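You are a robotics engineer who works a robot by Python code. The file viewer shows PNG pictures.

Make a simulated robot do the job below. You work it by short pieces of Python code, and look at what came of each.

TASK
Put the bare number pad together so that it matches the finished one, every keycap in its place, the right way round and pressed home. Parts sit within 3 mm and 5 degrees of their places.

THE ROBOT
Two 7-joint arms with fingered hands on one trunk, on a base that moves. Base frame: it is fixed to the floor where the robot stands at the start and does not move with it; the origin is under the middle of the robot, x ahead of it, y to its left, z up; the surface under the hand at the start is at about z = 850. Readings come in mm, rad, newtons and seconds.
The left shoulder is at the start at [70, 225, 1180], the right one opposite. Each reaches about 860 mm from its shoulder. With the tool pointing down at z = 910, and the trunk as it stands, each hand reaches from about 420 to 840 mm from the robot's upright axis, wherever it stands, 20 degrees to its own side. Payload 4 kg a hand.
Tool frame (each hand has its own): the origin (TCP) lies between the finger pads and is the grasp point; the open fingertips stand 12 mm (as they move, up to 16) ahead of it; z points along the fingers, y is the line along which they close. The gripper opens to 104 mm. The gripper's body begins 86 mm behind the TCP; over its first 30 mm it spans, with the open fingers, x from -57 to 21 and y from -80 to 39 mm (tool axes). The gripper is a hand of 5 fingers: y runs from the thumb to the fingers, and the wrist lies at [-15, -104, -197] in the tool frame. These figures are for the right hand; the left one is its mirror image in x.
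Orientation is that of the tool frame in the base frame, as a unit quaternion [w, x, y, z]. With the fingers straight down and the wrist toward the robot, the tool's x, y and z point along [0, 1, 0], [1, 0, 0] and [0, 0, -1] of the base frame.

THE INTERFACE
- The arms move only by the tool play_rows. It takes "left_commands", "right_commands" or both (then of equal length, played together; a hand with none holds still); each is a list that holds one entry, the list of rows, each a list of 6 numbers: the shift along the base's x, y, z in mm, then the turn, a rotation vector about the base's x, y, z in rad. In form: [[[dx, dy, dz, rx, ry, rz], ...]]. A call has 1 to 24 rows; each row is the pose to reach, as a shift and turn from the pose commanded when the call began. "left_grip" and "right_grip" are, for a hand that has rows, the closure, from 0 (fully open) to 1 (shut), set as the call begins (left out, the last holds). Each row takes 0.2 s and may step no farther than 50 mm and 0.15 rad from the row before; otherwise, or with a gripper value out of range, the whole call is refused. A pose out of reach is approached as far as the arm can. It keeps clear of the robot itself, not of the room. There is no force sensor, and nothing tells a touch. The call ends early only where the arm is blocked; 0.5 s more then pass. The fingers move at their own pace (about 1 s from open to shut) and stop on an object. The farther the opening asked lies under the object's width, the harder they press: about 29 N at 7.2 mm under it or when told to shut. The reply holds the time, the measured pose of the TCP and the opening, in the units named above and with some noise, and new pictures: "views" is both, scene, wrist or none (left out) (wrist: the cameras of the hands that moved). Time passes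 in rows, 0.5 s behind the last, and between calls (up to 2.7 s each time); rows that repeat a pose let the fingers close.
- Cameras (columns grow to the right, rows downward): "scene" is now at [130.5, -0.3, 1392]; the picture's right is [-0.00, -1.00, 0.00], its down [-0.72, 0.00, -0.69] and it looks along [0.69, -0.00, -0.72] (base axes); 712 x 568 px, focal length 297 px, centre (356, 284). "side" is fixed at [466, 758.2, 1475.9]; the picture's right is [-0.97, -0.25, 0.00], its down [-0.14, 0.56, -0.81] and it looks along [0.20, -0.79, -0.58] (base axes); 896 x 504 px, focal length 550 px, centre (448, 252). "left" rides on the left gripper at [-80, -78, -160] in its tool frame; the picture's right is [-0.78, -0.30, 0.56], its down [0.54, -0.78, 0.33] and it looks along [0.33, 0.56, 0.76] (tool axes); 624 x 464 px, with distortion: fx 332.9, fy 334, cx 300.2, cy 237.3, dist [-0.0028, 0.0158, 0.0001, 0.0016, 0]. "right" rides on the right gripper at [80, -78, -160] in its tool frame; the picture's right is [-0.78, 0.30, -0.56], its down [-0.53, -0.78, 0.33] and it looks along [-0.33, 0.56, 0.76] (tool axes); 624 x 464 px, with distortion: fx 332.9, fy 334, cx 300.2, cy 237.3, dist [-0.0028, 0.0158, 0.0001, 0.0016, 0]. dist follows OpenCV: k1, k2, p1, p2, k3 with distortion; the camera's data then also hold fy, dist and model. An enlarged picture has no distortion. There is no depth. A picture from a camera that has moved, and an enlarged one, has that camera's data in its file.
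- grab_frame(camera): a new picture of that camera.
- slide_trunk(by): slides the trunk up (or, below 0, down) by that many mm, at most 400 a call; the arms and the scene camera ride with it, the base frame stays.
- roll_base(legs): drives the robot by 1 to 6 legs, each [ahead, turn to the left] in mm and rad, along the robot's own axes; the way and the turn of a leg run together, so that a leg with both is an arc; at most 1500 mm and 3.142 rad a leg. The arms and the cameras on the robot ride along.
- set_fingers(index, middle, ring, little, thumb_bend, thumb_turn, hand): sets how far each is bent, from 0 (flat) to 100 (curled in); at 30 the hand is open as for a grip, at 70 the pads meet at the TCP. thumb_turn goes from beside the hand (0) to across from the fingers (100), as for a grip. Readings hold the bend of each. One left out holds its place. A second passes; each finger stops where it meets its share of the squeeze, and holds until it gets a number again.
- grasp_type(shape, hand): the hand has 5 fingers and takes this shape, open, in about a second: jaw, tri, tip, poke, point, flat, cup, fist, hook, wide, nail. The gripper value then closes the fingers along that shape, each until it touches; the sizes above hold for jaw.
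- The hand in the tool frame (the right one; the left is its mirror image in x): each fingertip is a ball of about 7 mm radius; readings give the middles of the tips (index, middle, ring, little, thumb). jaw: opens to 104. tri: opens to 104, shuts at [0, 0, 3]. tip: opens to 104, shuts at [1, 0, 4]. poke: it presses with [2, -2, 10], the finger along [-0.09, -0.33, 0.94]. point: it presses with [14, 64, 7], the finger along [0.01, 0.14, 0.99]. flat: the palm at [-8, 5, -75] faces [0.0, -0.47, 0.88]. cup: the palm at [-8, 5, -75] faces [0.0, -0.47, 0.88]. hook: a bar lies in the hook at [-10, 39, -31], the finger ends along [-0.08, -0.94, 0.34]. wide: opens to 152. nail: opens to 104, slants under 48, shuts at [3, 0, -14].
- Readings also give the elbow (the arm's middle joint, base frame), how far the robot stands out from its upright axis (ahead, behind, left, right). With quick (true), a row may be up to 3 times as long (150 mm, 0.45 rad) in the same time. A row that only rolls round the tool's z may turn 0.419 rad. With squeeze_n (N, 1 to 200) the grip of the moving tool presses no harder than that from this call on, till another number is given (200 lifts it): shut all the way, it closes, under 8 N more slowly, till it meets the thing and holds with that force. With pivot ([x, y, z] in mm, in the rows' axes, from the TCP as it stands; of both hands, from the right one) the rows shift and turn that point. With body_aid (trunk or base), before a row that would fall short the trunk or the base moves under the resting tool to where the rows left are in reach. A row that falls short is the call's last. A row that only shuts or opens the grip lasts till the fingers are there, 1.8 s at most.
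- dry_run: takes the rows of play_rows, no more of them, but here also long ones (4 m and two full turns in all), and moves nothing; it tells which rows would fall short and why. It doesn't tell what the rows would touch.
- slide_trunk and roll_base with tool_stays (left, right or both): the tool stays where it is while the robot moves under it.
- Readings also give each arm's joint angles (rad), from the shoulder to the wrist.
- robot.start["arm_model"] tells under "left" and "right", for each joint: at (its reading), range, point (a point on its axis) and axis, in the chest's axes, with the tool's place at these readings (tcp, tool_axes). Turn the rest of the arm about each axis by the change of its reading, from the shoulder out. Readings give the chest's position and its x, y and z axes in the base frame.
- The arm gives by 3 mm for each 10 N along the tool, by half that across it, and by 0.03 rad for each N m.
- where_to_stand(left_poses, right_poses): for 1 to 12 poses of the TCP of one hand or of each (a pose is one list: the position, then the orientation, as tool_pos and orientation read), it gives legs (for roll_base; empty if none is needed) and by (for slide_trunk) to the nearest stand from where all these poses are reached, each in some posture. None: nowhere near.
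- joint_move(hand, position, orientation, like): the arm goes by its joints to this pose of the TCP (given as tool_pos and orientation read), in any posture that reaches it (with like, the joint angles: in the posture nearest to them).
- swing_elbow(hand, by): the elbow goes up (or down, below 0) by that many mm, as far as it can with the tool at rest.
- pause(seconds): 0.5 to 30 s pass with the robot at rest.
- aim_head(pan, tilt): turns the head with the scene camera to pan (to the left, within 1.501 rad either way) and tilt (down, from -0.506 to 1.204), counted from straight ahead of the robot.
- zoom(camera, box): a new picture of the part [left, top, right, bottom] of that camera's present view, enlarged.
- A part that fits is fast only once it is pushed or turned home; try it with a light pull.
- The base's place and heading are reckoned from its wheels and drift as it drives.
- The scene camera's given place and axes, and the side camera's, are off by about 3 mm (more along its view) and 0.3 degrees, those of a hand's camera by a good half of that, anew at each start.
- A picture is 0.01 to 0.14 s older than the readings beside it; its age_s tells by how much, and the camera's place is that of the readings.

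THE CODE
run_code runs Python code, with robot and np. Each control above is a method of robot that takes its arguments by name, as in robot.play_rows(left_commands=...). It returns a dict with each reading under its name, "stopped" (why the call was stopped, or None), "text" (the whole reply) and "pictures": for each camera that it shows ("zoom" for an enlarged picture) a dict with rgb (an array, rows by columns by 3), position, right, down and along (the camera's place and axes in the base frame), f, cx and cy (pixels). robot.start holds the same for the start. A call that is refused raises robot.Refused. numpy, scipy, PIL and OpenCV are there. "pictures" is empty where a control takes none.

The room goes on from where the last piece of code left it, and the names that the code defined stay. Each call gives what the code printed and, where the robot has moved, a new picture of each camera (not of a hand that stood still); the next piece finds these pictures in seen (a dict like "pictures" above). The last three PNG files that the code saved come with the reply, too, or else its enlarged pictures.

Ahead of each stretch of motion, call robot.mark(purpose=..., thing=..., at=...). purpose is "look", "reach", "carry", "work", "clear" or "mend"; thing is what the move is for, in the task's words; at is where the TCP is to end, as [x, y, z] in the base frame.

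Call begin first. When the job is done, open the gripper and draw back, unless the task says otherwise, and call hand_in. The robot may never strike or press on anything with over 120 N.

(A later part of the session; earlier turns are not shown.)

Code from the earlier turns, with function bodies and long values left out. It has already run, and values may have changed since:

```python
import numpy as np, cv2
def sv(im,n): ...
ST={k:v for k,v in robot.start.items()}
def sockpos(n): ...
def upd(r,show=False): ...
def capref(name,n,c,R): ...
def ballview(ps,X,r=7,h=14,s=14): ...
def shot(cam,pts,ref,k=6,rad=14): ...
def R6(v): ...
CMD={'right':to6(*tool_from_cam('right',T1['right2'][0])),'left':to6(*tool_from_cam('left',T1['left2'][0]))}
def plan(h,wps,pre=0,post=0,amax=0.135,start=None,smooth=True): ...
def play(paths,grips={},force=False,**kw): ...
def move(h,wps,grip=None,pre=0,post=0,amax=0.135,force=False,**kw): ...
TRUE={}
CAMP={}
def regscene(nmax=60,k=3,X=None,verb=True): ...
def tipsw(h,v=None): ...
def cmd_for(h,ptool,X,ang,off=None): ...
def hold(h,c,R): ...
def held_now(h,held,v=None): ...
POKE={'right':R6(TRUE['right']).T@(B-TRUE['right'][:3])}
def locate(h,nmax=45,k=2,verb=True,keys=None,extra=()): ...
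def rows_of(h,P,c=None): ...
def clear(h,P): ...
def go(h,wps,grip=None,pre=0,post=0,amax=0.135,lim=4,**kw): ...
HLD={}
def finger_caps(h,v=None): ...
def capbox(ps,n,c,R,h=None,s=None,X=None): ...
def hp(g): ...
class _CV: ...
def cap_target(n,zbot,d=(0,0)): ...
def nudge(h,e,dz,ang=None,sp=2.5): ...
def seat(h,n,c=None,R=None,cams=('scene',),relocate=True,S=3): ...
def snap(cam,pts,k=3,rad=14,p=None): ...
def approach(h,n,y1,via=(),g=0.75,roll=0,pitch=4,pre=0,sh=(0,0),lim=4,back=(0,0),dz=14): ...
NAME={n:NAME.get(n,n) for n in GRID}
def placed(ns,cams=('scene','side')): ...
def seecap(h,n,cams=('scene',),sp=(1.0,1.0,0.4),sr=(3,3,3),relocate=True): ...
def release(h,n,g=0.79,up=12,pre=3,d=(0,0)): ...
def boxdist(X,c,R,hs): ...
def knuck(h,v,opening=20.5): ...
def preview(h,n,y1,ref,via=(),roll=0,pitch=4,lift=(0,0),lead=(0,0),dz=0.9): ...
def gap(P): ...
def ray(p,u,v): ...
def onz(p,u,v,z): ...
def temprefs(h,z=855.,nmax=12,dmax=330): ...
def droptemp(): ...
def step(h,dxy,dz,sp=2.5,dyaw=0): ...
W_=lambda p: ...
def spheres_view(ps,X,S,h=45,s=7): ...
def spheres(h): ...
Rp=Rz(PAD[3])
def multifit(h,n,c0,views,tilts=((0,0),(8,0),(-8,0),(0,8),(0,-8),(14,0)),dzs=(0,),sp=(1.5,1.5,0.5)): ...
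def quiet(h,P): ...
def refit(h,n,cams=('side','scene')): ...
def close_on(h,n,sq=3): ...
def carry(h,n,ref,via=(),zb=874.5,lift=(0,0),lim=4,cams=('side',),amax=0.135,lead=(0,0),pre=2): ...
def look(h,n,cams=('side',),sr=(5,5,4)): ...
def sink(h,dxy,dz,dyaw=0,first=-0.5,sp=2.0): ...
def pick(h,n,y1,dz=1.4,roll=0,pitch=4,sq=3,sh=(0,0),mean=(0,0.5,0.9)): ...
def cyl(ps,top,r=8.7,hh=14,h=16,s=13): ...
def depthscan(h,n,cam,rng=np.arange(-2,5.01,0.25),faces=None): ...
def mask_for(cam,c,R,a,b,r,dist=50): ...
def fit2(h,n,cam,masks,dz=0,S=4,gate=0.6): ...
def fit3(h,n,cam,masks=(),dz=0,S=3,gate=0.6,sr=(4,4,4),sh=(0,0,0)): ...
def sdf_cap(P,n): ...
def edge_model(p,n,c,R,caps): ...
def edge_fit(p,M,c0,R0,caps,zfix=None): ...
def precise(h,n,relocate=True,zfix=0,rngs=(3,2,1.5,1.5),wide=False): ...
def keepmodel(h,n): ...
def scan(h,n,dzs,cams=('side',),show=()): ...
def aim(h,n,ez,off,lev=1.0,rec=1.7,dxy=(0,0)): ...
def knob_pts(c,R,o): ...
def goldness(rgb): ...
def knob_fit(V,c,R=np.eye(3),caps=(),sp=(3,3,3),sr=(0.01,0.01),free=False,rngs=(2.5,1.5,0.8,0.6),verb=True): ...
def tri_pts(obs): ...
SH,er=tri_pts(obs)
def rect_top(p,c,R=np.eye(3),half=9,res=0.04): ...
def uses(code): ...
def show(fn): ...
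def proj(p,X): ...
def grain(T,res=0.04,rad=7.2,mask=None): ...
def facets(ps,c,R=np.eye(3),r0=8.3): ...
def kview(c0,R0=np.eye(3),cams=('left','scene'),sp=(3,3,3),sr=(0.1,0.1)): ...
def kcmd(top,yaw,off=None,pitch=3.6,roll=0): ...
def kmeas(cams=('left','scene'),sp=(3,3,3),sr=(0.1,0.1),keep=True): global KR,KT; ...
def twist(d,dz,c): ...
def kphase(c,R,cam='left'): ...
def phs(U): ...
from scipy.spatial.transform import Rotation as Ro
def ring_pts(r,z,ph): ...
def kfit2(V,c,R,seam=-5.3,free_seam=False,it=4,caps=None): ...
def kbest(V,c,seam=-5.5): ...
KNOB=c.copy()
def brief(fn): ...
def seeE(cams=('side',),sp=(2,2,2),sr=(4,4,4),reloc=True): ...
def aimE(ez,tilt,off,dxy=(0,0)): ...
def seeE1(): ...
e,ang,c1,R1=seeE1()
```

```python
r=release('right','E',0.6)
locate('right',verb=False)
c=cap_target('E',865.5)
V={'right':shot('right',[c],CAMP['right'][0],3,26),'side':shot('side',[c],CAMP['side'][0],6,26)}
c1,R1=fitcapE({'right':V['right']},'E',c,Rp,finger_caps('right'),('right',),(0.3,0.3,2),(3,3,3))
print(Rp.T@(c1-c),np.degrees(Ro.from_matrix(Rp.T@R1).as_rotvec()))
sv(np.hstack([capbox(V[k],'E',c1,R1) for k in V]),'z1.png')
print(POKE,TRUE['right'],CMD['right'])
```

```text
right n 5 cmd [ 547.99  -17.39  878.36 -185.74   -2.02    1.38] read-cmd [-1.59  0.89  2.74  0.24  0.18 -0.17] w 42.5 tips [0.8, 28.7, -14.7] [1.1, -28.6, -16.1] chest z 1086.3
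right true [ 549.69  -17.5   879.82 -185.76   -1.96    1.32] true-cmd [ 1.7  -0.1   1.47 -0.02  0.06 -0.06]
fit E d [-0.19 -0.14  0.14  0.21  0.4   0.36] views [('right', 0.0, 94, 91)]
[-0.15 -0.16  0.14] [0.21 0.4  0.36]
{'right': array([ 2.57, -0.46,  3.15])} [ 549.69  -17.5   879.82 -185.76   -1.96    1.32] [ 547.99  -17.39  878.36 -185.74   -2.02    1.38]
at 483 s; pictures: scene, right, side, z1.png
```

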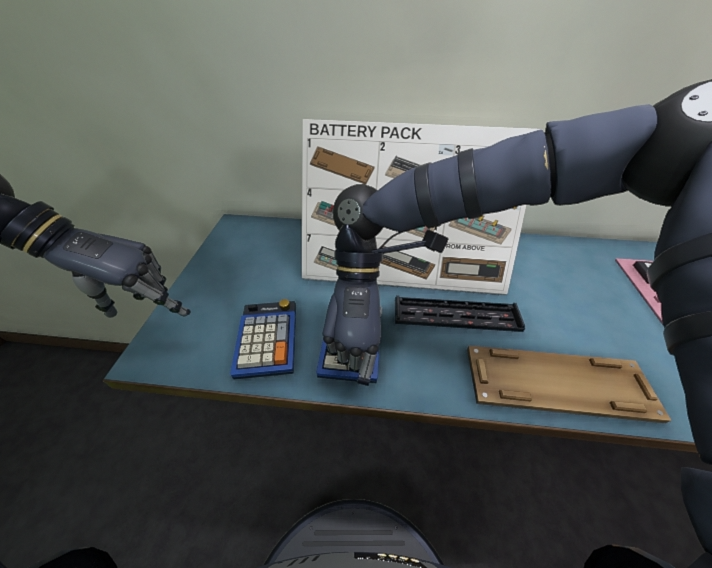

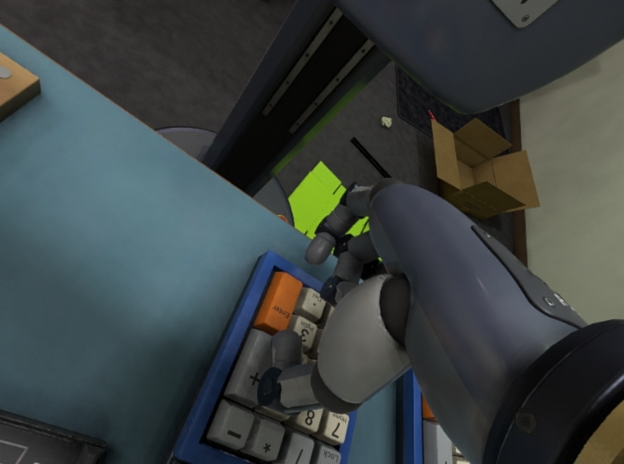

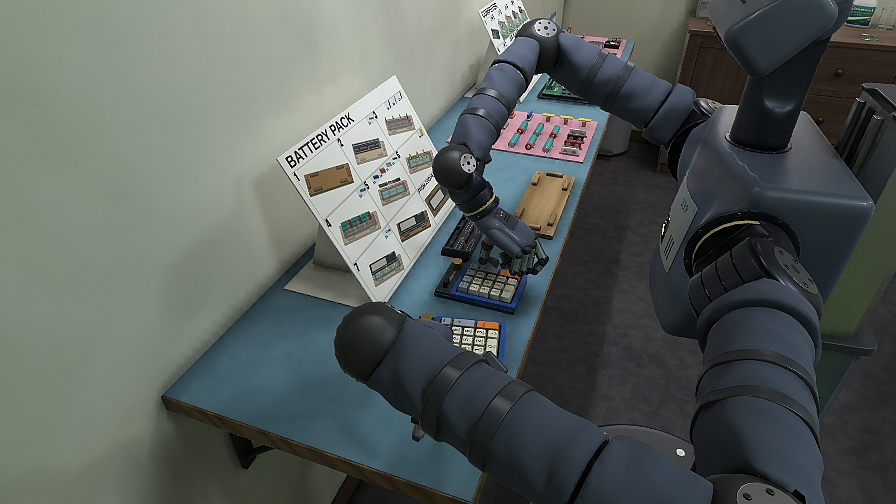

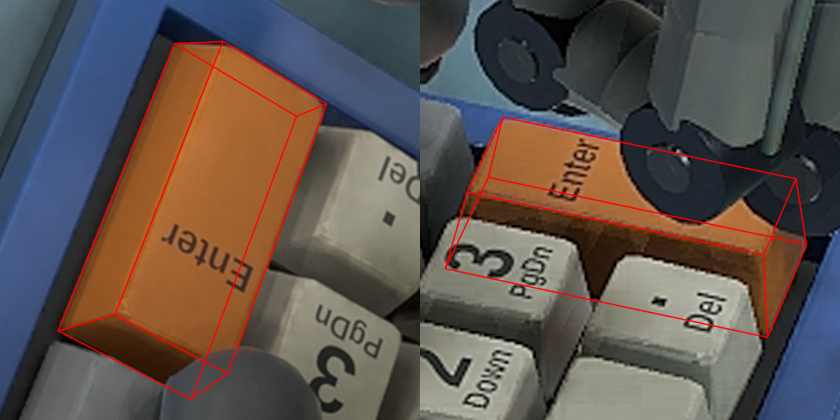

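```python
capref('KE','E',cap_target('E',865.5),Rp)
s=CMD['right'].copy()
wr=[(s+[0,-8,30,0,0,0],22),(np.array([565,-320,965,-176,0,0.]),45)]
P=plan('right',wr); print(len(P),quiet('right',P),clear('right',P))
POKE['left']=np.array([-2.57,-0.46,3.15])
order=['K','-','*','/','N','7','8','9','+','6','5','4','1','2','3','E','.','0']
def ktop(n): return np.r_[SH[:2],879.5] if n=='K' else np.r_[sockpos(n)[:2],876.5]
for yaw,pit in ((-92,18),(-75,18)):
    out=[]
    for n in ('K','N','E','0'):
        w=cmd_for('left',POKE['left'],ktop(n)+[0,0,2],[yaw,pit,0],np.zeros(6))
        r=robot.dry_run(left_commands=[rows_of('left',np.array([w]))]) if False else None
        P=plan('left',[(w+[0,0,25,0,0,0],45),(w,25)])
        out.append((n,np.round(w[:3]),clear('left',P)))
    print(yaw,out)
brief(quiet); brief(play); brief(move); brief(plan)
```

```text
9 ok {'poster': (140, 'wrist', 8), 'wall': (211, 'wrist', 8), 'table': (24, 'dip', 0)}
-92 [('K', array([652., -31., 885.]), {'poster': (67, 'pip4', 8), 'wall': (244, 'mcp4', 8), 'table': (4, 'tknuck', 8)}), ('N', array([625.,  31., 882.]), {'poster': (94, 'pip4', 7), 'wall': (276, 'mcp4', 7), 'table': (1, 'tknuck', 7)}), ('E', array([553., -19., 882.]), {'poster': (152, 'pip4', 8), 'wall': (336, 'mcp4', 0), 'table': (1, 'tknuck', 8)}), ('0', array([549.,  29., 882.]), {'poster': (160, 'pip4', 7), 'wall': (338, 'mcp4', 0), 'table': (1, 'tknuck', 7)})]
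-75 [('K', array([651., -30., 885.]), {'poster': (69, 'pip4', 8), 'wall': (250, 'mcp4', 8), 'table': (4, 'tknuck', 8)}), ('N', array([625.,  31., 882.]), {'poster': (96, 'pip4', 7), 'wall': (282, 'mcp4', 7), 'table': (1, 'tknuck', 7)}), ('E', array([553., -18., 882.]), {'poster': (154, 'pip4', 8), 'wall': (336, 'mcp4', 0), 'table': (1, 'tknuck', 8)}), ('0', array([548.,  30., 882.]), {'poster': (162, 'pip4', 7), 'wall': (338, 'mcp4', 0), 'table': (1, 'tknuck', 7)})]
quiet (h, P)
np array P CALL =P; np unique np round np linspace 0 len P CALL 1 - min 24 len P CALL CALL CALL CALL astype int CALL CALL =idx; robot dry_run () BUILD_MAP h '_commands' + rows_of h, P idx BINARY_SUBSCR CALL BUILD_LIST BUILD_MAP DICT_MERGE CALL_FUNCTION_EX 'text' BINARY_SUBSCR =t; 'would fall short' t CONTAINS_OP to L1 'ok' RETURN_VALUE t split '(row' CALL 1 BINARY_SUBSCR None 75 BINARY_SLICE RETURN_VALUE
play (paths, grips={}, force=False, **kw)
max <code object <genexpr> at 0x7f8e1f4c6a30, file "code25", line 35> MAKE_FUNCTION paths values CALL GET_ITER CALL CALL =n, paths; items CALL GET_ITER h P SWAP BUILD_MAP SWAP GET_ITER to L2 UNPACK_SEQUENCE =h, P; h np vstack P BUILD_LIST P -1 None BINARY_SLICE BUILD_LIST n len P CALL - * + CALL MAP_ADD to L1 END_FOR POP_TOP =paths; =h; =P; force TO_BOOL to L6 paths items CALL GET_ITER to L5 UNPACK_SEQUENCE =h, P; check h, P CALL TO_BOOL to L4 to L3 RuntimeError 'not in reach' CALL RAISE_VARARGS END_FOR POP_TOP range 0 n 24 CALL GET_ITER to L15 =a; dict kw CALL =args; paths items CALL GET_ITER to L11 UNPACK_SEQUENCE =h, P; rows_of h, P a, a 24 + BINARY_SLICE CALL BUILD_LIST args, h '_commands' + STORE_SUBSCR h, grips CONTAINS_OP to L9 to L8 a 0 bool(==) to L10 to L8 float grips, h BINARY_SUBSCR CALL args, h '_grip' + STORE_SUBSCR to L8 END_FOR POP_TOP upd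 robot play_rows () BUILD_MAP args DICT_MERGE CALL_FUNCTION_EX CALL =r; paths items CALL GET_ITER to L13 UNPACK_SEQUENCE =h, P; P, a a 24 + BINARY_SLICE -1 BINARY_SUBSCR copy CALL CMD h STORE_SUBSCR to L12 END_FOR POP_TOP r get 'stopped' CALL TO_BOOL to L14 to L7 print r 'text' BINARY_SUBSCR CALL POP_TOP RuntimeError 'stopped' CALL RAISE_VARARGS END_FOR POP_TOP paths GET_ITER to L17 =h; print h 'n' n 'cmd' CMD h BINARY_SUBSCR 'read-cmd' to6 r h '_tool_pos' + BINARY_SUBSCR q2R r, h '_orientation' + BINARY_SUBSCR CALL CMD h BINARY_SUBSCR 3 BINARY_SUBSCR CALL CMD h BINARY_SUBSCR - 'w' r, h '_grip_width' + BINARY_SUBSCR 'tips' r, h '_fingertips' + BINARY_SUBSCR 0 BINARY_SUBSCR r, h '_fingertips' + BINARY_SUBSCR 4 BINARY_SUBSCR 'chest z' r 'chest position' BINARY_SUBSCR 2 BINARY_SUBSCR CALL POP_TOP to L16 END_FOR POP_TOP r RETURN_VALUE SWAP POP_TOP SWAP =P; =h; RERAISE
move (h, wps, grip=None, pre=0, post=0, amax=0.135, force=False, **kw)
play h plan h, wps pre, post amax CALL BUILD_MAP grip to L1 BUILD_MAP to L2 h, grip BUILD_MAP force BUILD_TUPLE BUILD_MAP kw DICT_MERGE CALL_FUNCTION_EX RETURN_VALUE
plan (h, wps, pre=0, post=0, amax=0.135, start=None, smooth=True)
start to L1 CMD h BINARY_SUBSCR to L2 start copy CALL =cur, cur; copy CALL BUILD_LIST pre 1 + * =out; wps GET_ITER EXTENDED_ARG to L6 UNPACK_SEQUENCE =w, sp; np array w float CALL =w; np linalg norm Rot from_matrix R6 w CALL R6 cur CALL T @ CALL as_rotvec CALL CALL =ang; max ang np radians np linalg norm w 3 None BINARY_SLICE cur 3 None BINARY_SLICE - CALL CALL CALL =ang; max 1 int np ceil max np linalg norm w None 3 BINARY_SLICE cur None 3 BINARY_SLICE - CALL sp / ang, amax / CALL 1e-06 - CALL CALL CALL =n; out range n CALL GET_ITER i SWAP BUILD_LIST SWAP GET_ITER to L5 =i, cur; w, cur - i 1 + * n / + LIST_APPEND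 to L4 END_FOR POP_TOP SWAP =i; += =out, w; =cur; EXTENDED_ARG to L3 END_FOR POP_TOP np array out, cur BUILD_LIST post * + CALL =out; smooth TO_BOOL to L10 len out CALL pre 3 + bool(>) to L10 out copy CALL =o; np linalg norm np diff o None None BUILD_SLICE None 3 BUILD_SLICE BUILD_TUPLE BINARY_SUBSCR 0 ('axis',) CALL_KW 1 ('axis',) CALL_KW =st; range pre 1 + len o CALL 1 - post - CALL GET_ITER to L9 =i; min st, i 1 - BINARY_SUBSCR st, i BINARY_SUBSCR CALL 12 bool(>) to L8 to L7 o, i 1 - BINARY_SUBSCR 2 o, i BINARY_SUBSCR * + o, i 1 + BINARY_SUBSCR + 4 / out, i STORE_SUBSCR to L7 END_FOR POP_TOP out 1 None BINARY_SLICE RETURN_VALUE SWAP POP_TOP SWAP =i; RERAISE
at 485 s; pictures: scene, side
```

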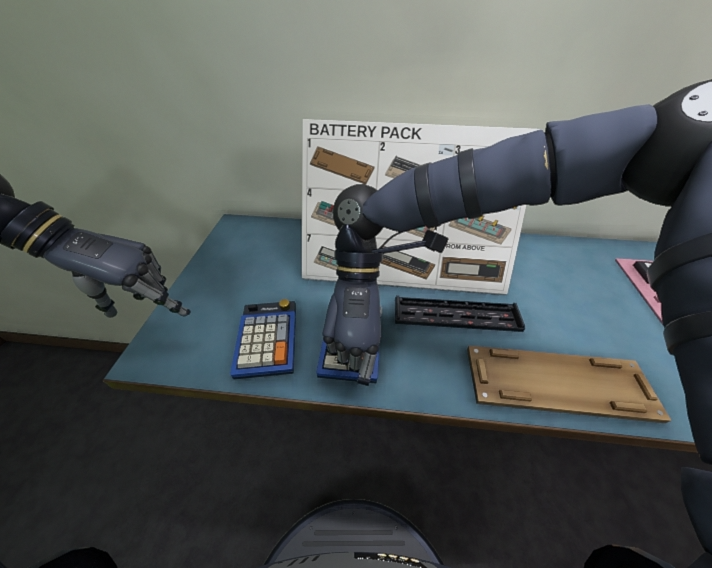

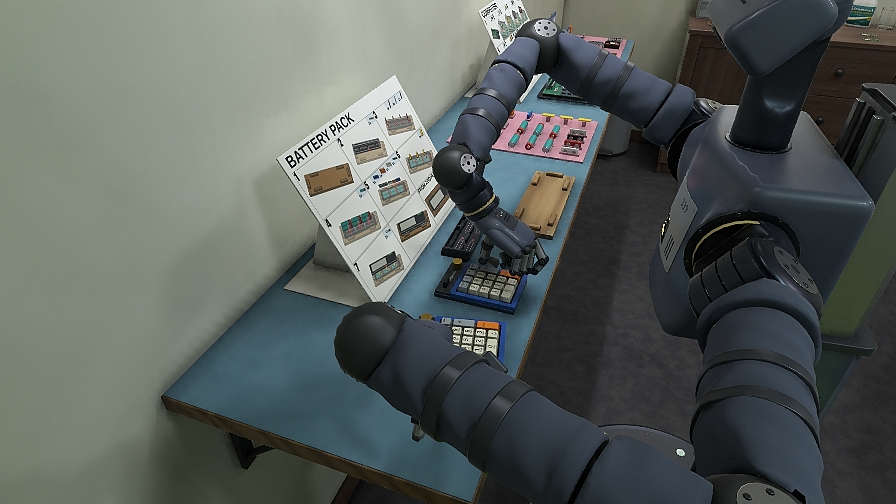

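```python
robot.mark(purpose='clear',thing='keycap Enter',at=[565,-320,965])
go('right',wr,grip=0.0)
w=cmd_for('left',POKE['left'],ktop('K')+[0,0,6.5+6],[-92,18,0],np.zeros(6))
robot.mark(purpose='reach',thing='knob',at=[float(x) for x in w[:3]])
r=upd(robot.grasp_type(shape='poke',hand='left'))
print(r['left_fingertips'],r['left_bend'],r['left_tool_pos'])
regscene()
im=placed(''.join(order[1:]),('scene',))
sv(im,'z1.png')
```

```text
right n 9 cmd [ 565. -320.  965. -176.    0.    0.] read-cmd [ 2.    1.2  -2.6   0.21  0.15 -0.33] w 101.8 tips [0.2, 59.2, 2.6] [0.1, -59.0, 2.1] chest z 1086.3
[[-2.1, 5.9, 4.9], [8.4, -2.9, -41.8], [25.8, -6.9, -50.3], [37.9, -8.4, -54.1], [-9.7, 0.5, -38.5]] [68.0, 90.0, 92.0, 92.0, 100.0, 95.0] [593.2, 321.2, 936.5]
reg n=60 in=60 med=0.04 [-1.1  -2.23  2.11] [-0.2   0.2  -0.08] out: []
fit - d [ 0.    0.06  0.15 -0.3   0.04 -0.72] views [('scene', 0.98, 55, 42)]
  seat - [0.01 0.11] z 876.75 ang [-0.3   0.04 -0.72]
fit * d [-0.09 -0.3  -0.13 -0.28  0.01  1.12] views [('scene', 0.98, 38, 34)]
  seat * [-0.09 -0.25] z 876.47 ang [-0.28  0.01  1.12]
fit / d [ 0.02  0.06 -0.28 -0.39  0.48  0.09] views [('scene', 0.99, 41, 38)]
  seat / [0.1  0.13] z 876.32 ang [-0.39  0.48  0.09]
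fit N d [ 0.08 -0.07  0.35 -0.14  0.   -0.03] views [('scene', 0.97, 41, 36)]
  seat N [ 0.08 -0.05] z 876.95 ang [-0.14  0.   -0.03]
fit 7 d [-0.01  0.   -0.16 -0.41 -0.03  0.02] views [('scene', 0.97, 39, 34)]
  seat 7 [-0.02  0.07] z 876.44 ang [-0.41 -0.03  0.02]
fit 8 d [ 0.03 -0.12  0.09 -0.38  0.   -0.48] views [('scene', 0.98, 40, 36)]
  seat 8 [ 0.03 -0.06] z 876.69 ang [-0.38  0.   -0.48]
fit 9 d [ 0.02 -0.13 -0.   -0.3   0.01  0.5 ] views [('scene', 0.96, 41, 36)]
  seat 9 [ 0.03 -0.07] z 876.6 ang [-0.3   0.01  0.5 ]
fit + d [-0.26 -0.23  0.02 -0.25  0.58 -0.49] views [('scene', 0.98, 95, 64)]
  seat + [-0.16 -0.18] z 876.62 ang [-0.25  0.58 -0.49]
fit 6 d [-0.04 -0.07 -0.1  -0.39  0.01 -0.14] views [('scene', 0.98, 42, 35)]
  seat 6 [-0.04  0.  ] z 876.5 ang [-0.39  0.01 -0.14]
fit 5 d [ 0.1  -0.15  0.26 -0.57 -0.02  0.55] views [('scene', 0.98, 42, 36)]
  seat 5 [ 0.1  -0.05] z 876.85 ang [-0.57 -0.02  0.55]
fit 4 d [ 0.14 -0.12  0.02 -0.63 -0.04  0.04] views [('scene', 0.98, 39, 37)]
  seat 4 [ 0.13 -0.01] z 876.62 ang [-0.63 -0.04  0.04]
fit 1 d [ 0.03 -0.32 -0.09 -0.59 -0.11  0.12] views [('scene', 0.98, 37, 33)]
  seat 1 [ 0.01 -0.22] z 876.51 ang [-0.59 -0.11  0.12]
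fit 2 d [-0.05 -0.08 -0.18 -0.51 -0.03 -0.81] views [('scene', 0.97, 36, 35)]
  seat 2 [-0.06  0.01] z 876.42 ang [-0.51 -0.03 -0.81]
fit 3 d [ 0.04 -0.31  0.15 -0.46 -0.01  0.07] views [('scene', 0.97, 35, 34)]
  seat 3 [ 0.04 -0.23] z 876.75 ang [-0.46 -0.01  0.07]
fit E d [ 0.01 -0.18 -0.32 -0.69  0.15 -0.09] views [('scene', 0.96, 107, 80)]
  seat E [ 0.04 -0.06] z 876.27 ang [-0.69  0.15 -0.09]
fit . d [ 0.08 -0.02  0.01 -0.62 -0.16 -1.46] views [('scene', 0.96, 50, 49)]
  seat . [0.05 0.08] z 876.61 ang [-0.62 -0.16 -1.46]
fit 0 d [ 0.09 -0.14  0.32 -0.61 -0.06 -0.8 ] views [('scene', 0.98, 88, 86)]
  seat 0 [ 0.08 -0.04] z 876.92 ang [-0.61 -0.06 -0.8 ]
at 491 s; pictures: scene, right, left, side
```

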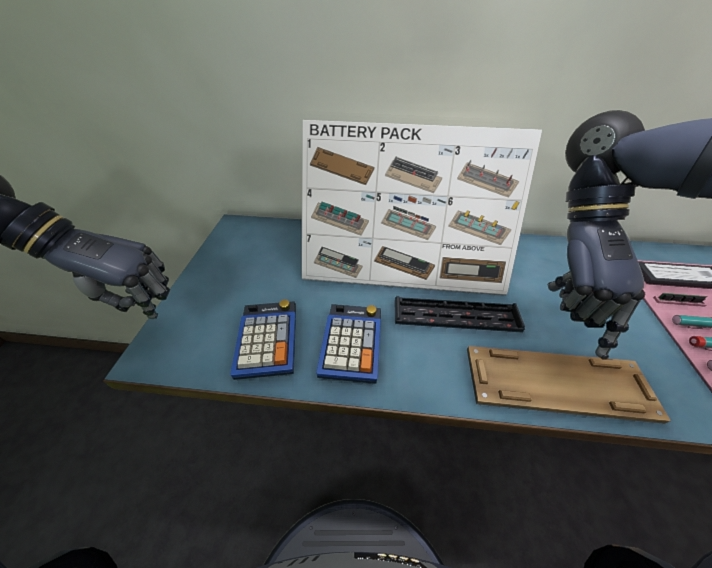

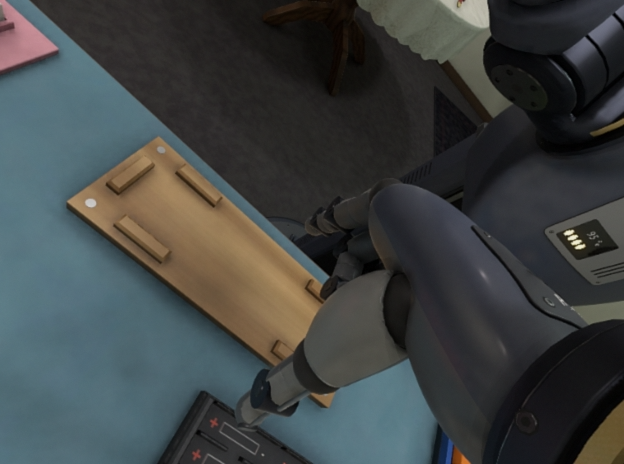

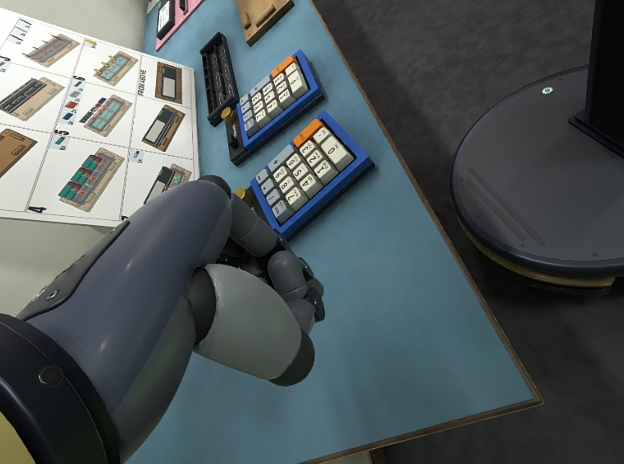

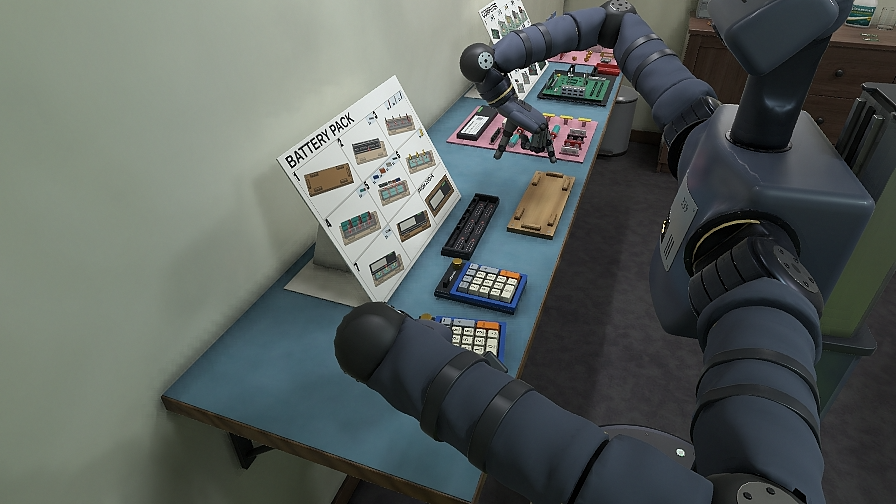

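```python
ANG=[-92,18,0]
def pk_cmd(n,gap,off,pt=None): return cmd_for('left',POKE['left'] if pt is None else pt,ktop(n)+[0,0,6.5+gap],ANG,off)
off=np.array([0.5,-0.2,2.5,0.1,0,-0.1])
w0=pk_cmd('K',7,off)
wa=[(w0+[-6,35,20,0,0,0],45),(w0,20)]
allw=wa+[(pk_cmd(n,-4,off),45) for n in order]
P=plan('left',allw); q=quiet('left',P); print(len(P),q,clear('left',P))
if q=='ok':
    move('left',wa,squeeze_n=200)
    locate('left'); regscene()
    v=TRUE['left']; tip=np.array(ST['left_fingertips'][0]); print(tip, v[:3]+R6(v)@tip-ktop('K'))
    X=v[:3]+R6(v)@tip
    ims=[ballview(shot(k,[X],CAMP[k][0],6,22),X,6.5,18) for k in ('scene','left')]
    sv(np.hstack(ims),'z1.png')
```

```text
29 ok {'poster': (66, 'pip4', 11), 'wall': (244, 'mcp4', 10), 'table': (-1, 'tknuck', 28)}
left n 11 cmd [651.12 -30.7  893.64 -92.1   18.     0.1 ] read-cmd [-2.42  1.2   3.26  0.05 -0.16 -0.36] w 0.2 tips [-2.3, 1.6, 2.6] [-6.2, -2.8, -41.2] chest z 1086.5
reg n=26 in=25 med=0.16 [ 0.92  0.73 -0.1 ] [ 0.04 -0.1  -0.24] out: ['P57']
left true [650.51 -30.94 896.5  -92.31  17.72  -0.19] true-cmd [-0.62 -0.24  2.86 -0.21 -0.28 -0.29]
reg n=54 in=54 med=0.04 [-0.86 -2.34  2.17] [-0.2   0.22 -0.09] out: []
[-2.3  1.6  2.6] [-0.93 -1.81 15.02]
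at 494 s; pictures: scene, left, side, z1.png
```

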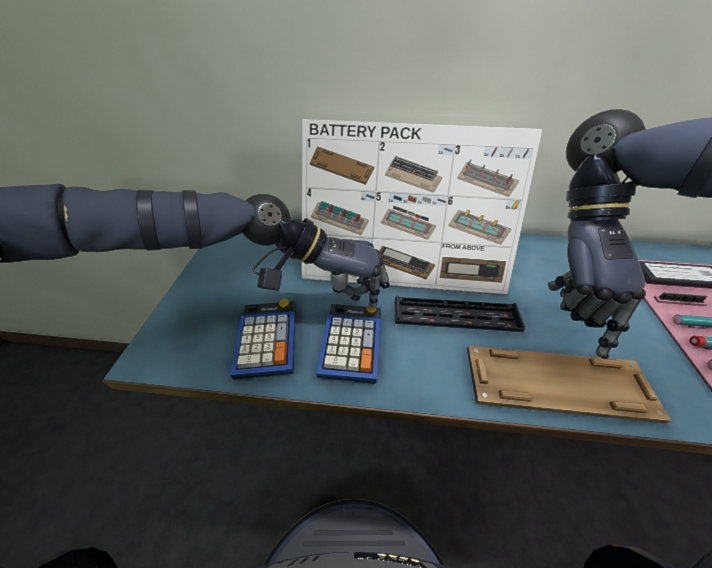

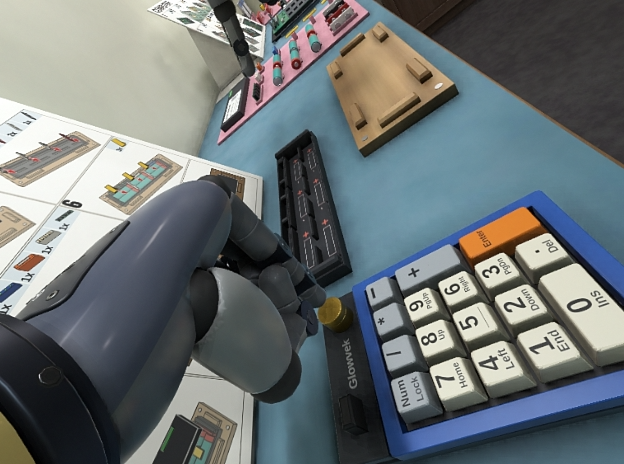

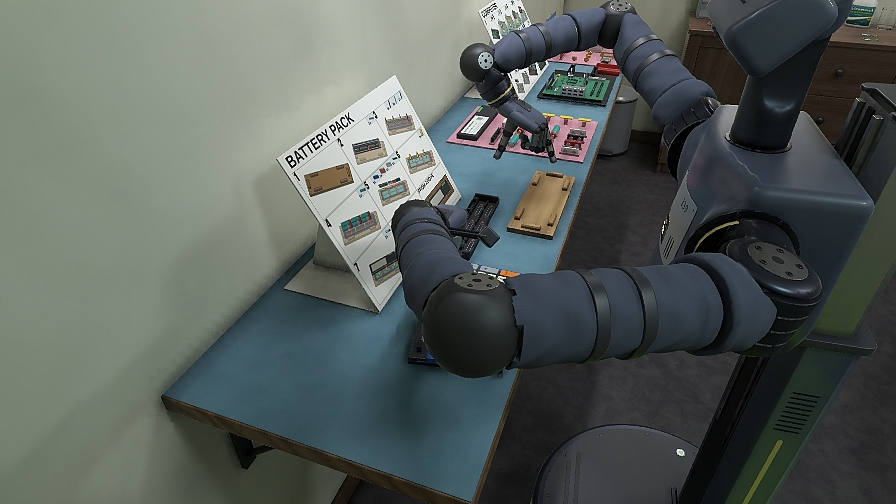

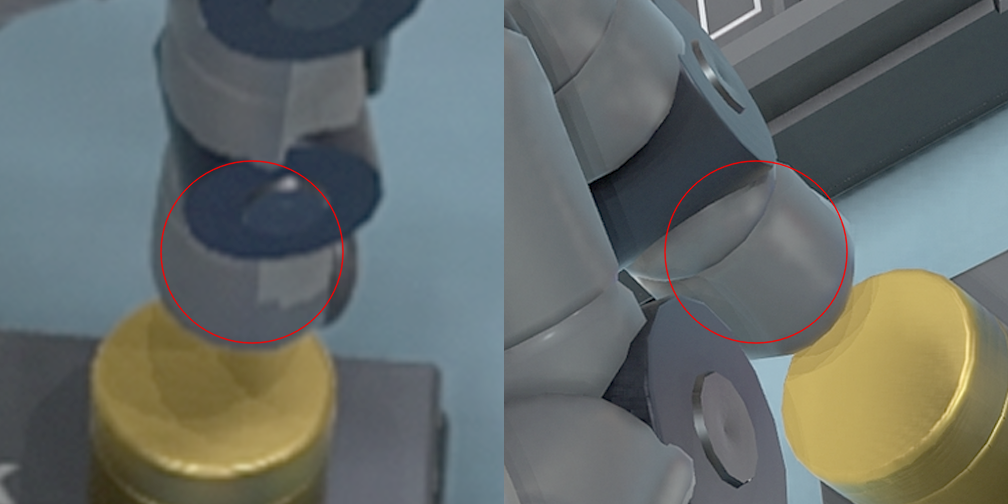

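```python
POKE['left']=np.array([-2.3,1.6,2.6])
def pk_cmd(n,gap,off): return cmd_for('left',POKE['left'],ktop(n)+[0,0.7,7.2+gap],ANG,off)
off=np.array([-0.3,-0.2,2.9,-0.1,-0.2,-0.2])
w1=pk_cmd('K',0.5,off); w2=pk_cmd('K',-5,off)
robot.mark(purpose='work',thing='knob',at=[float(x) for x in w2[:3]])
move('left',[(w1,8),(w2,3)])
locate('left')
v=TRUE['left']; tip=np.array(ST['left_fingertips'][0]); X=v[:3]+R6(v)@tip; print(tip,X-ktop('K'))
ims=[ballview(shot(k,[X],CAMP[k][0],6,22),X,7.2,18) for k in ('scene','left')]
sv(np.hstack(ims),'z1.png')
```

```text
left n 3 cmd [651.72 -28.2  880.78 -91.9   18.2    0.2 ] read-cmd [-1.72  1.7   8.12  0.51  0.1  -0.21] w 0.2 tips [-2.3, 1.6, 2.6] [-6.2, -2.8, -41.2] chest z 1085.1
reg n=30 in=30 med=0.14 [2.47 1.11 0.06] [ 0.06 -0.   -0.23] out: []
left true [651.65 -28.61 888.14 -91.79  18.22   0.12] true-cmd [-0.06 -0.41  7.37  0.11  0.02 -0.08]
[-2.3  1.6  2.6] [0.25 0.47 6.67]
at 495 s; pictures: scene, left, side, z1.png
```

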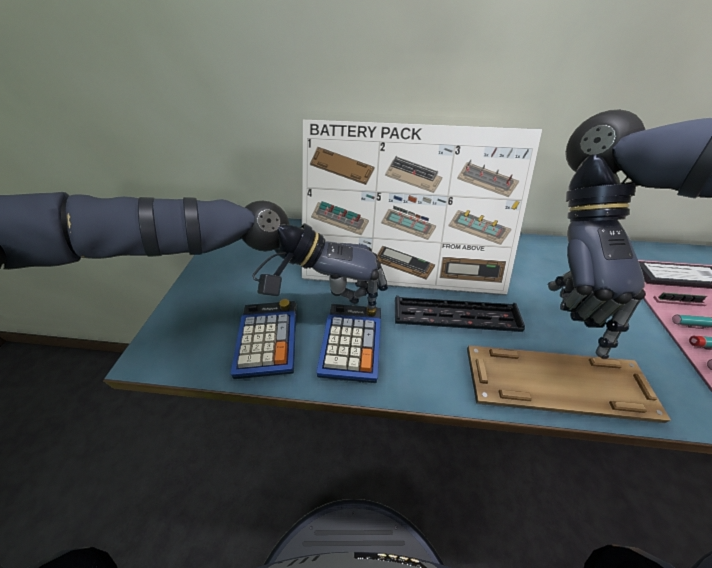

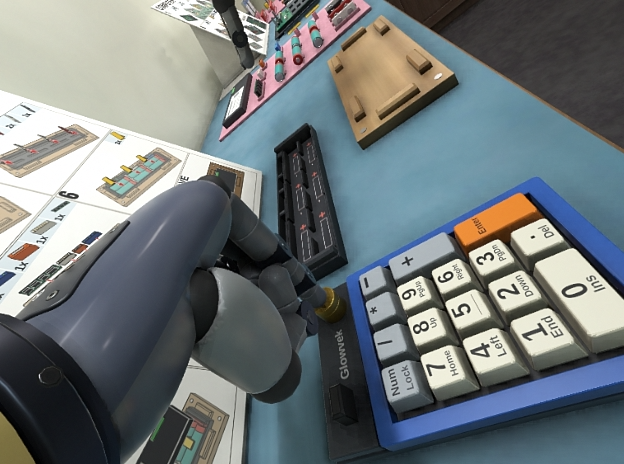

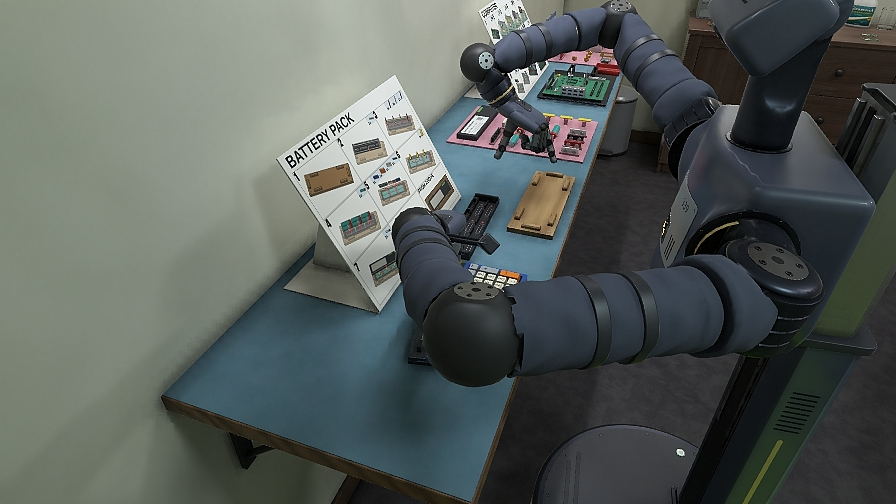

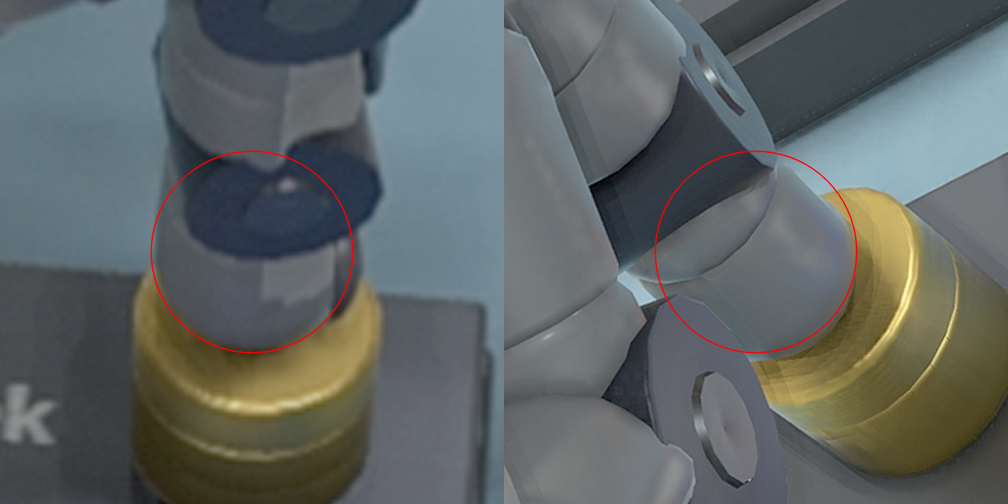

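```python
off=np.array([0.0,-0.2,3.7,0.0,-0.1,-0.1])
def pk_cmd(n,gap): return cmd_for('left',POKE['left'],ktop(n)+[0,0.2,7.2+gap],ANG,off)
def press_rows(prev,ns):
    rows=[]
    for i,n in enumerate(ns):
        rows+=[pk_cmd(prev,7),pk_cmd(n,7),pk_cmd(n,0.5),pk_cmd(n,-5)]
        if i<len(ns)-1: rows.append(pk_cmd(n,-5))
        prev=n
    return np.array(rows)
def press(prev,ns,first=()):
    P=np.array(list(first)+list(press_rows(prev,ns)))
    robot.mark(purpose='work',thing='keycaps '+', '.join(NAME[n] for n in ns),at=[float(x) for x in P[-1][:3]])
    play({'left':P})
    locate('left')
    v=TRUE['left']; tip=np.array(ST['left_fingertips'][0]); X=v[:3]+R6(v)@tip; print('tip',tip,'ball-top',X-ktop(ns[-1]))
    return X
X=press('K','-*/N',first=[pk_cmd('K',-5.5)])
regscene()
ims=[ballview(shot(k,[X],CAMP[k][0],6,22),X,7.2,18) for k in ('scene','left')]
sv(np.hstack(ims),'z1.png')
c,R,img,V=kview(KNOB,np.eye(3),('scene',),(1,1,1),(0.1,0.1))
```

```text
left n 20 cmd [624.98  32.86 876.98 -92.    18.1    0.1 ] read-cmd [-0.78  1.44  8.82  0.45  0.2   0.15] w 0.2 tips [-2.9, -2.4, 2.9] [-5.5, -4.6, -40.9] chest z 1089.1
reg n=25 in=25 med=0.12 [ 2.35 -0.58  1.04] [ 0.02 -0.16 -0.23] out: []
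left true [625.96  32.69 885.18 -91.76  18.17   0.16] true-cmd [ 0.98 -0.17  8.2   0.24  0.07  0.06]
tip [-2.9 -2.4  2.9] ball-top [0.51 3.93 5.17]
reg n=58 in=58 med=0.04 [-1.13 -2.17  2.02] [-0.2   0.19 -0.09] out: []
knob [649.9  -31.36 878.35] tilt [ 0. -0.] {'r': np.float64(8.732679840279598), 'H': np.float64(14.473534986693823), 'ch': 0.6} [('scene', 95, 73)]
at 499 s; pictures: scene, left, side, z1.png
```

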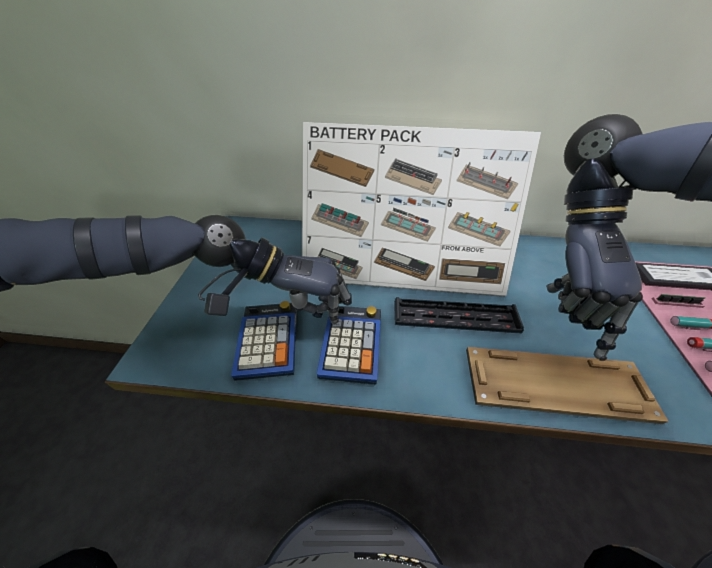

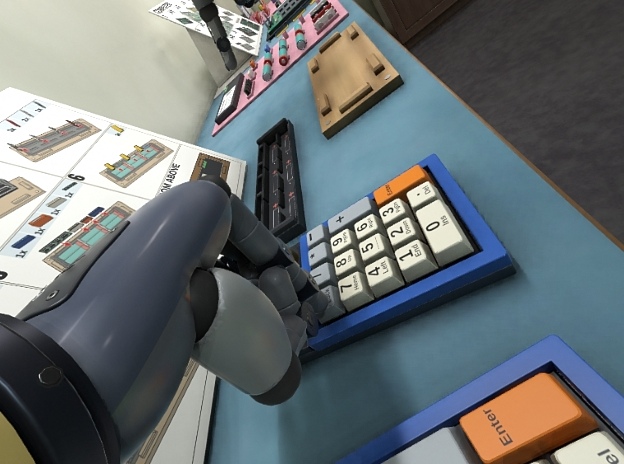

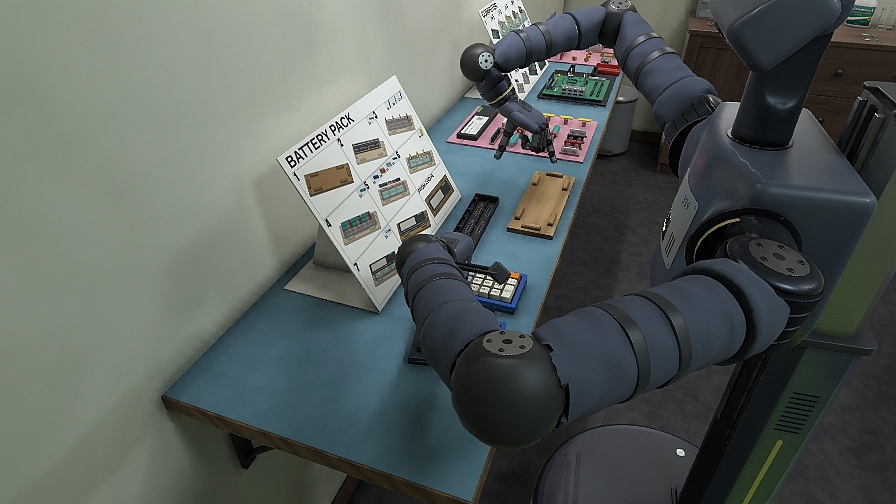

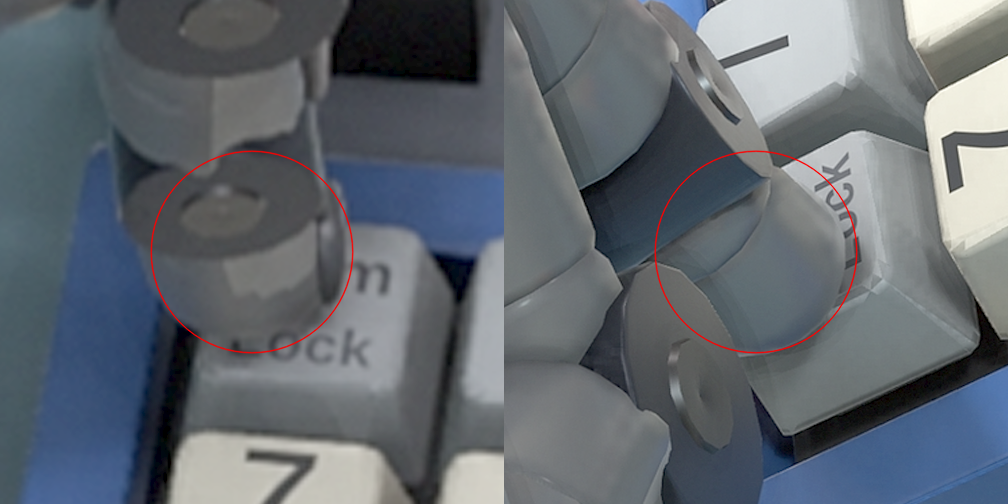

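```python
POKE['left']=np.array([-2.7,-1.0,2.9]); ANG=[-92,15,0]
P=np.array([CMD['left']+[0,0,12,0,0,0],pk_cmd('7',6)])
robot.mark(purpose='work',thing='keycaps 7, 8, 9, +',at=[float(x) for x in pk_cmd('+',-5)[:3]])
play({'left':P})
locate('left'); regscene()
v=TRUE['left']; tip=np.array(ST['left_fingertips'][0]); X=v[:3]+R6(v)@tip; print('tip',tip,'ball-top',X-ktop('7'),ST['left_bend'])
ims=[ballview(shot(k,[X],CAMP[k][0],6,22),X,7.2,18) for k in ('scene','left')]
sv(np.hstack(ims),'z1.png')
im=placed('-*/',('scene',))
```

```text
left n 2 cmd [606.4   32.32 889.06 -92.    15.1    0.1 ] read-cmd [-1.   -0.12  5.84  0.52  0.19 -0.25] w 0.2 tips [-1.8, 0.1, 3.4] [-6.0, -3.5, -41.4] chest z 1088.9
reg n=22 in=22 med=0.08 [ 2.07 -0.11  0.24] [-0.06 -0.19 -0.27] out: []
left true [606.88  31.51 893.68 -91.79  15.2   -0.07] true-cmd [ 0.48 -0.81  4.62  0.21  0.1  -0.17]
reg n=56 in=56 med=0.04 [-1.55 -2.47  2.09] [-0.19  0.17 -0.09] out: []
tip [-1.8  0.1  3.4] ball-top [ 1.33 -1.65 13.92] [71.0, 93.0, 95.0, 96.0, 100.0, 100.0]
fit - d [ 0.01 -0.06  0.23 -0.44 -0.01 -0.58] views [('scene', 0.98, 56, 42)]
  seat - [0.01 0.01] z 876.83 ang [-0.44 -0.01 -0.58]
fit * d [ 0.04 -0.12  0.28 -0.27  0.    0.84] views [('scene', 0.96, 40, 36)]
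  seat * [ 0.04 -0.07] z 876.88 ang [-0.27  0.    0.84]
fit / d [ 0.03 -0.09  0.16 -0.2   0.01  0.09] views [('scene', 0.78, 40, 36)]
  seat / [ 0.03 -0.06] z 876.76 ang [-0.2   0.01  0.09]
at 500 s; pictures: scene, left, side, z1.png
```

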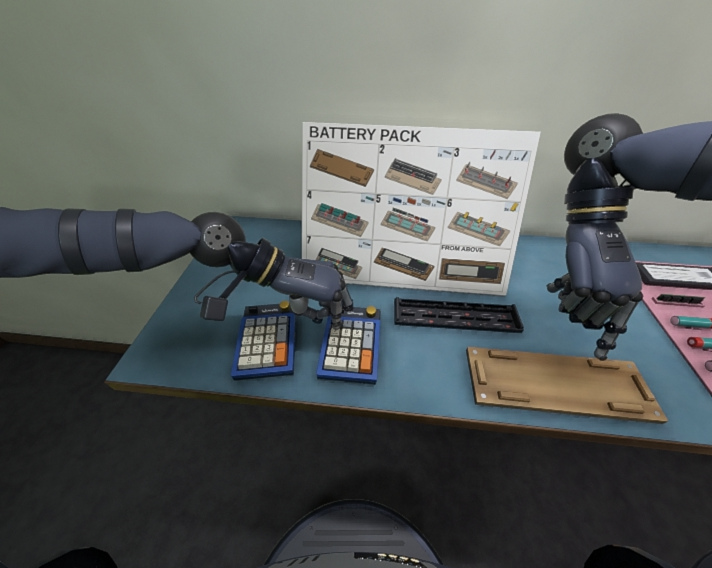

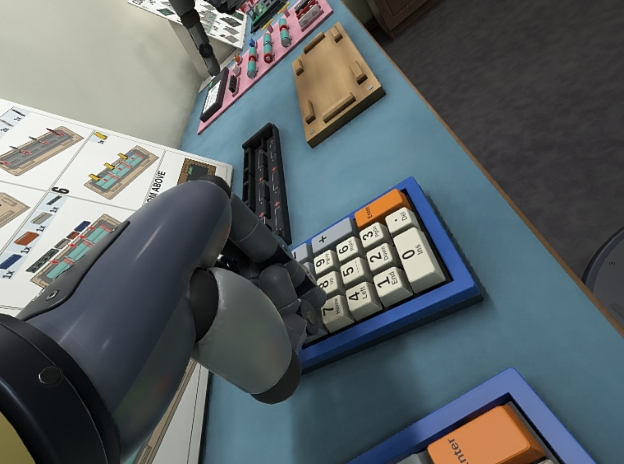

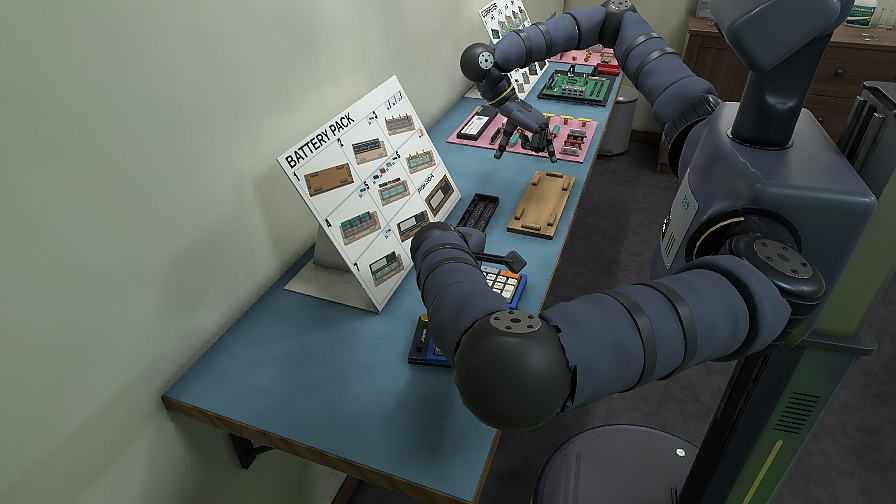

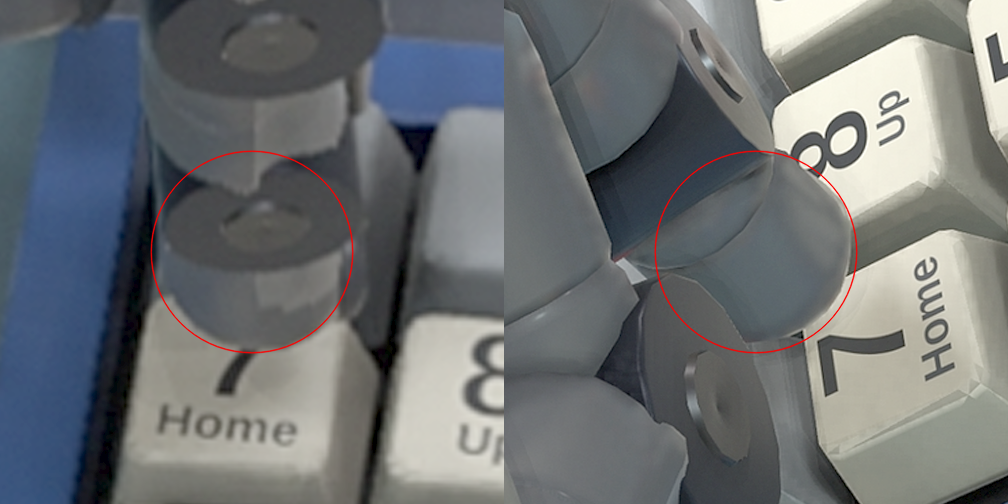

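```python
POKE['left']=np.array([-2.2,-0.3,3.2]); ANG=[-92,20,0]
off=np.array([0.5,-0.3,4.0,0.1,0.0,-0.1])
def pk_cmd(n,gap): return cmd_for('left',POKE['left'],ktop(n)+[0,-0.3,7.0+gap],ANG,off)
P=np.array([pk_cmd('7',0.5),pk_cmd('7',-5),pk_cmd('7',-5)]+list(press_rows('7','89+')))
play({'left':P})
def report(n):
    locate('left'); regscene(verb=False)
    v=TRUE['left']; tip=np.array(ST['left_fingertips'][0]); X=v[:3]+R6(v)@tip; print('tip',tip,'ball-top',X-ktop(n))
    sv(np.hstack([ballview(shot(k,[X],CAMP[k][0],6,22),X,7.2,18) for k in ('scene','left')]),'z1.png')
report('+')
```

```text
left n 17 cmd [589.95 -22.7  877.61 -92.1   20.     0.1 ] read-cmd [-1.35  1.    7.89  0.12 -0.08 -0.1 ] w 0.2 tips [-3.7, -1.6, 3.2] [-6.0, -3.5, -41.4] chest z 1084.4
reg n=19 in=19 med=0.09 [ 0.54  0.61 -1.36] [-0.01 -0.14 -0.23] out: []
left true [589.75 -22.54 885.02 -92.36  20.01   0.14] true-cmd [-0.2   0.16  7.41 -0.26  0.01  0.04]
tip [-3.7 -1.6  3.2] ball-top [-2.14  1.45  4.96]
at 504 s; pictures: scene, left, side, z1.png
```

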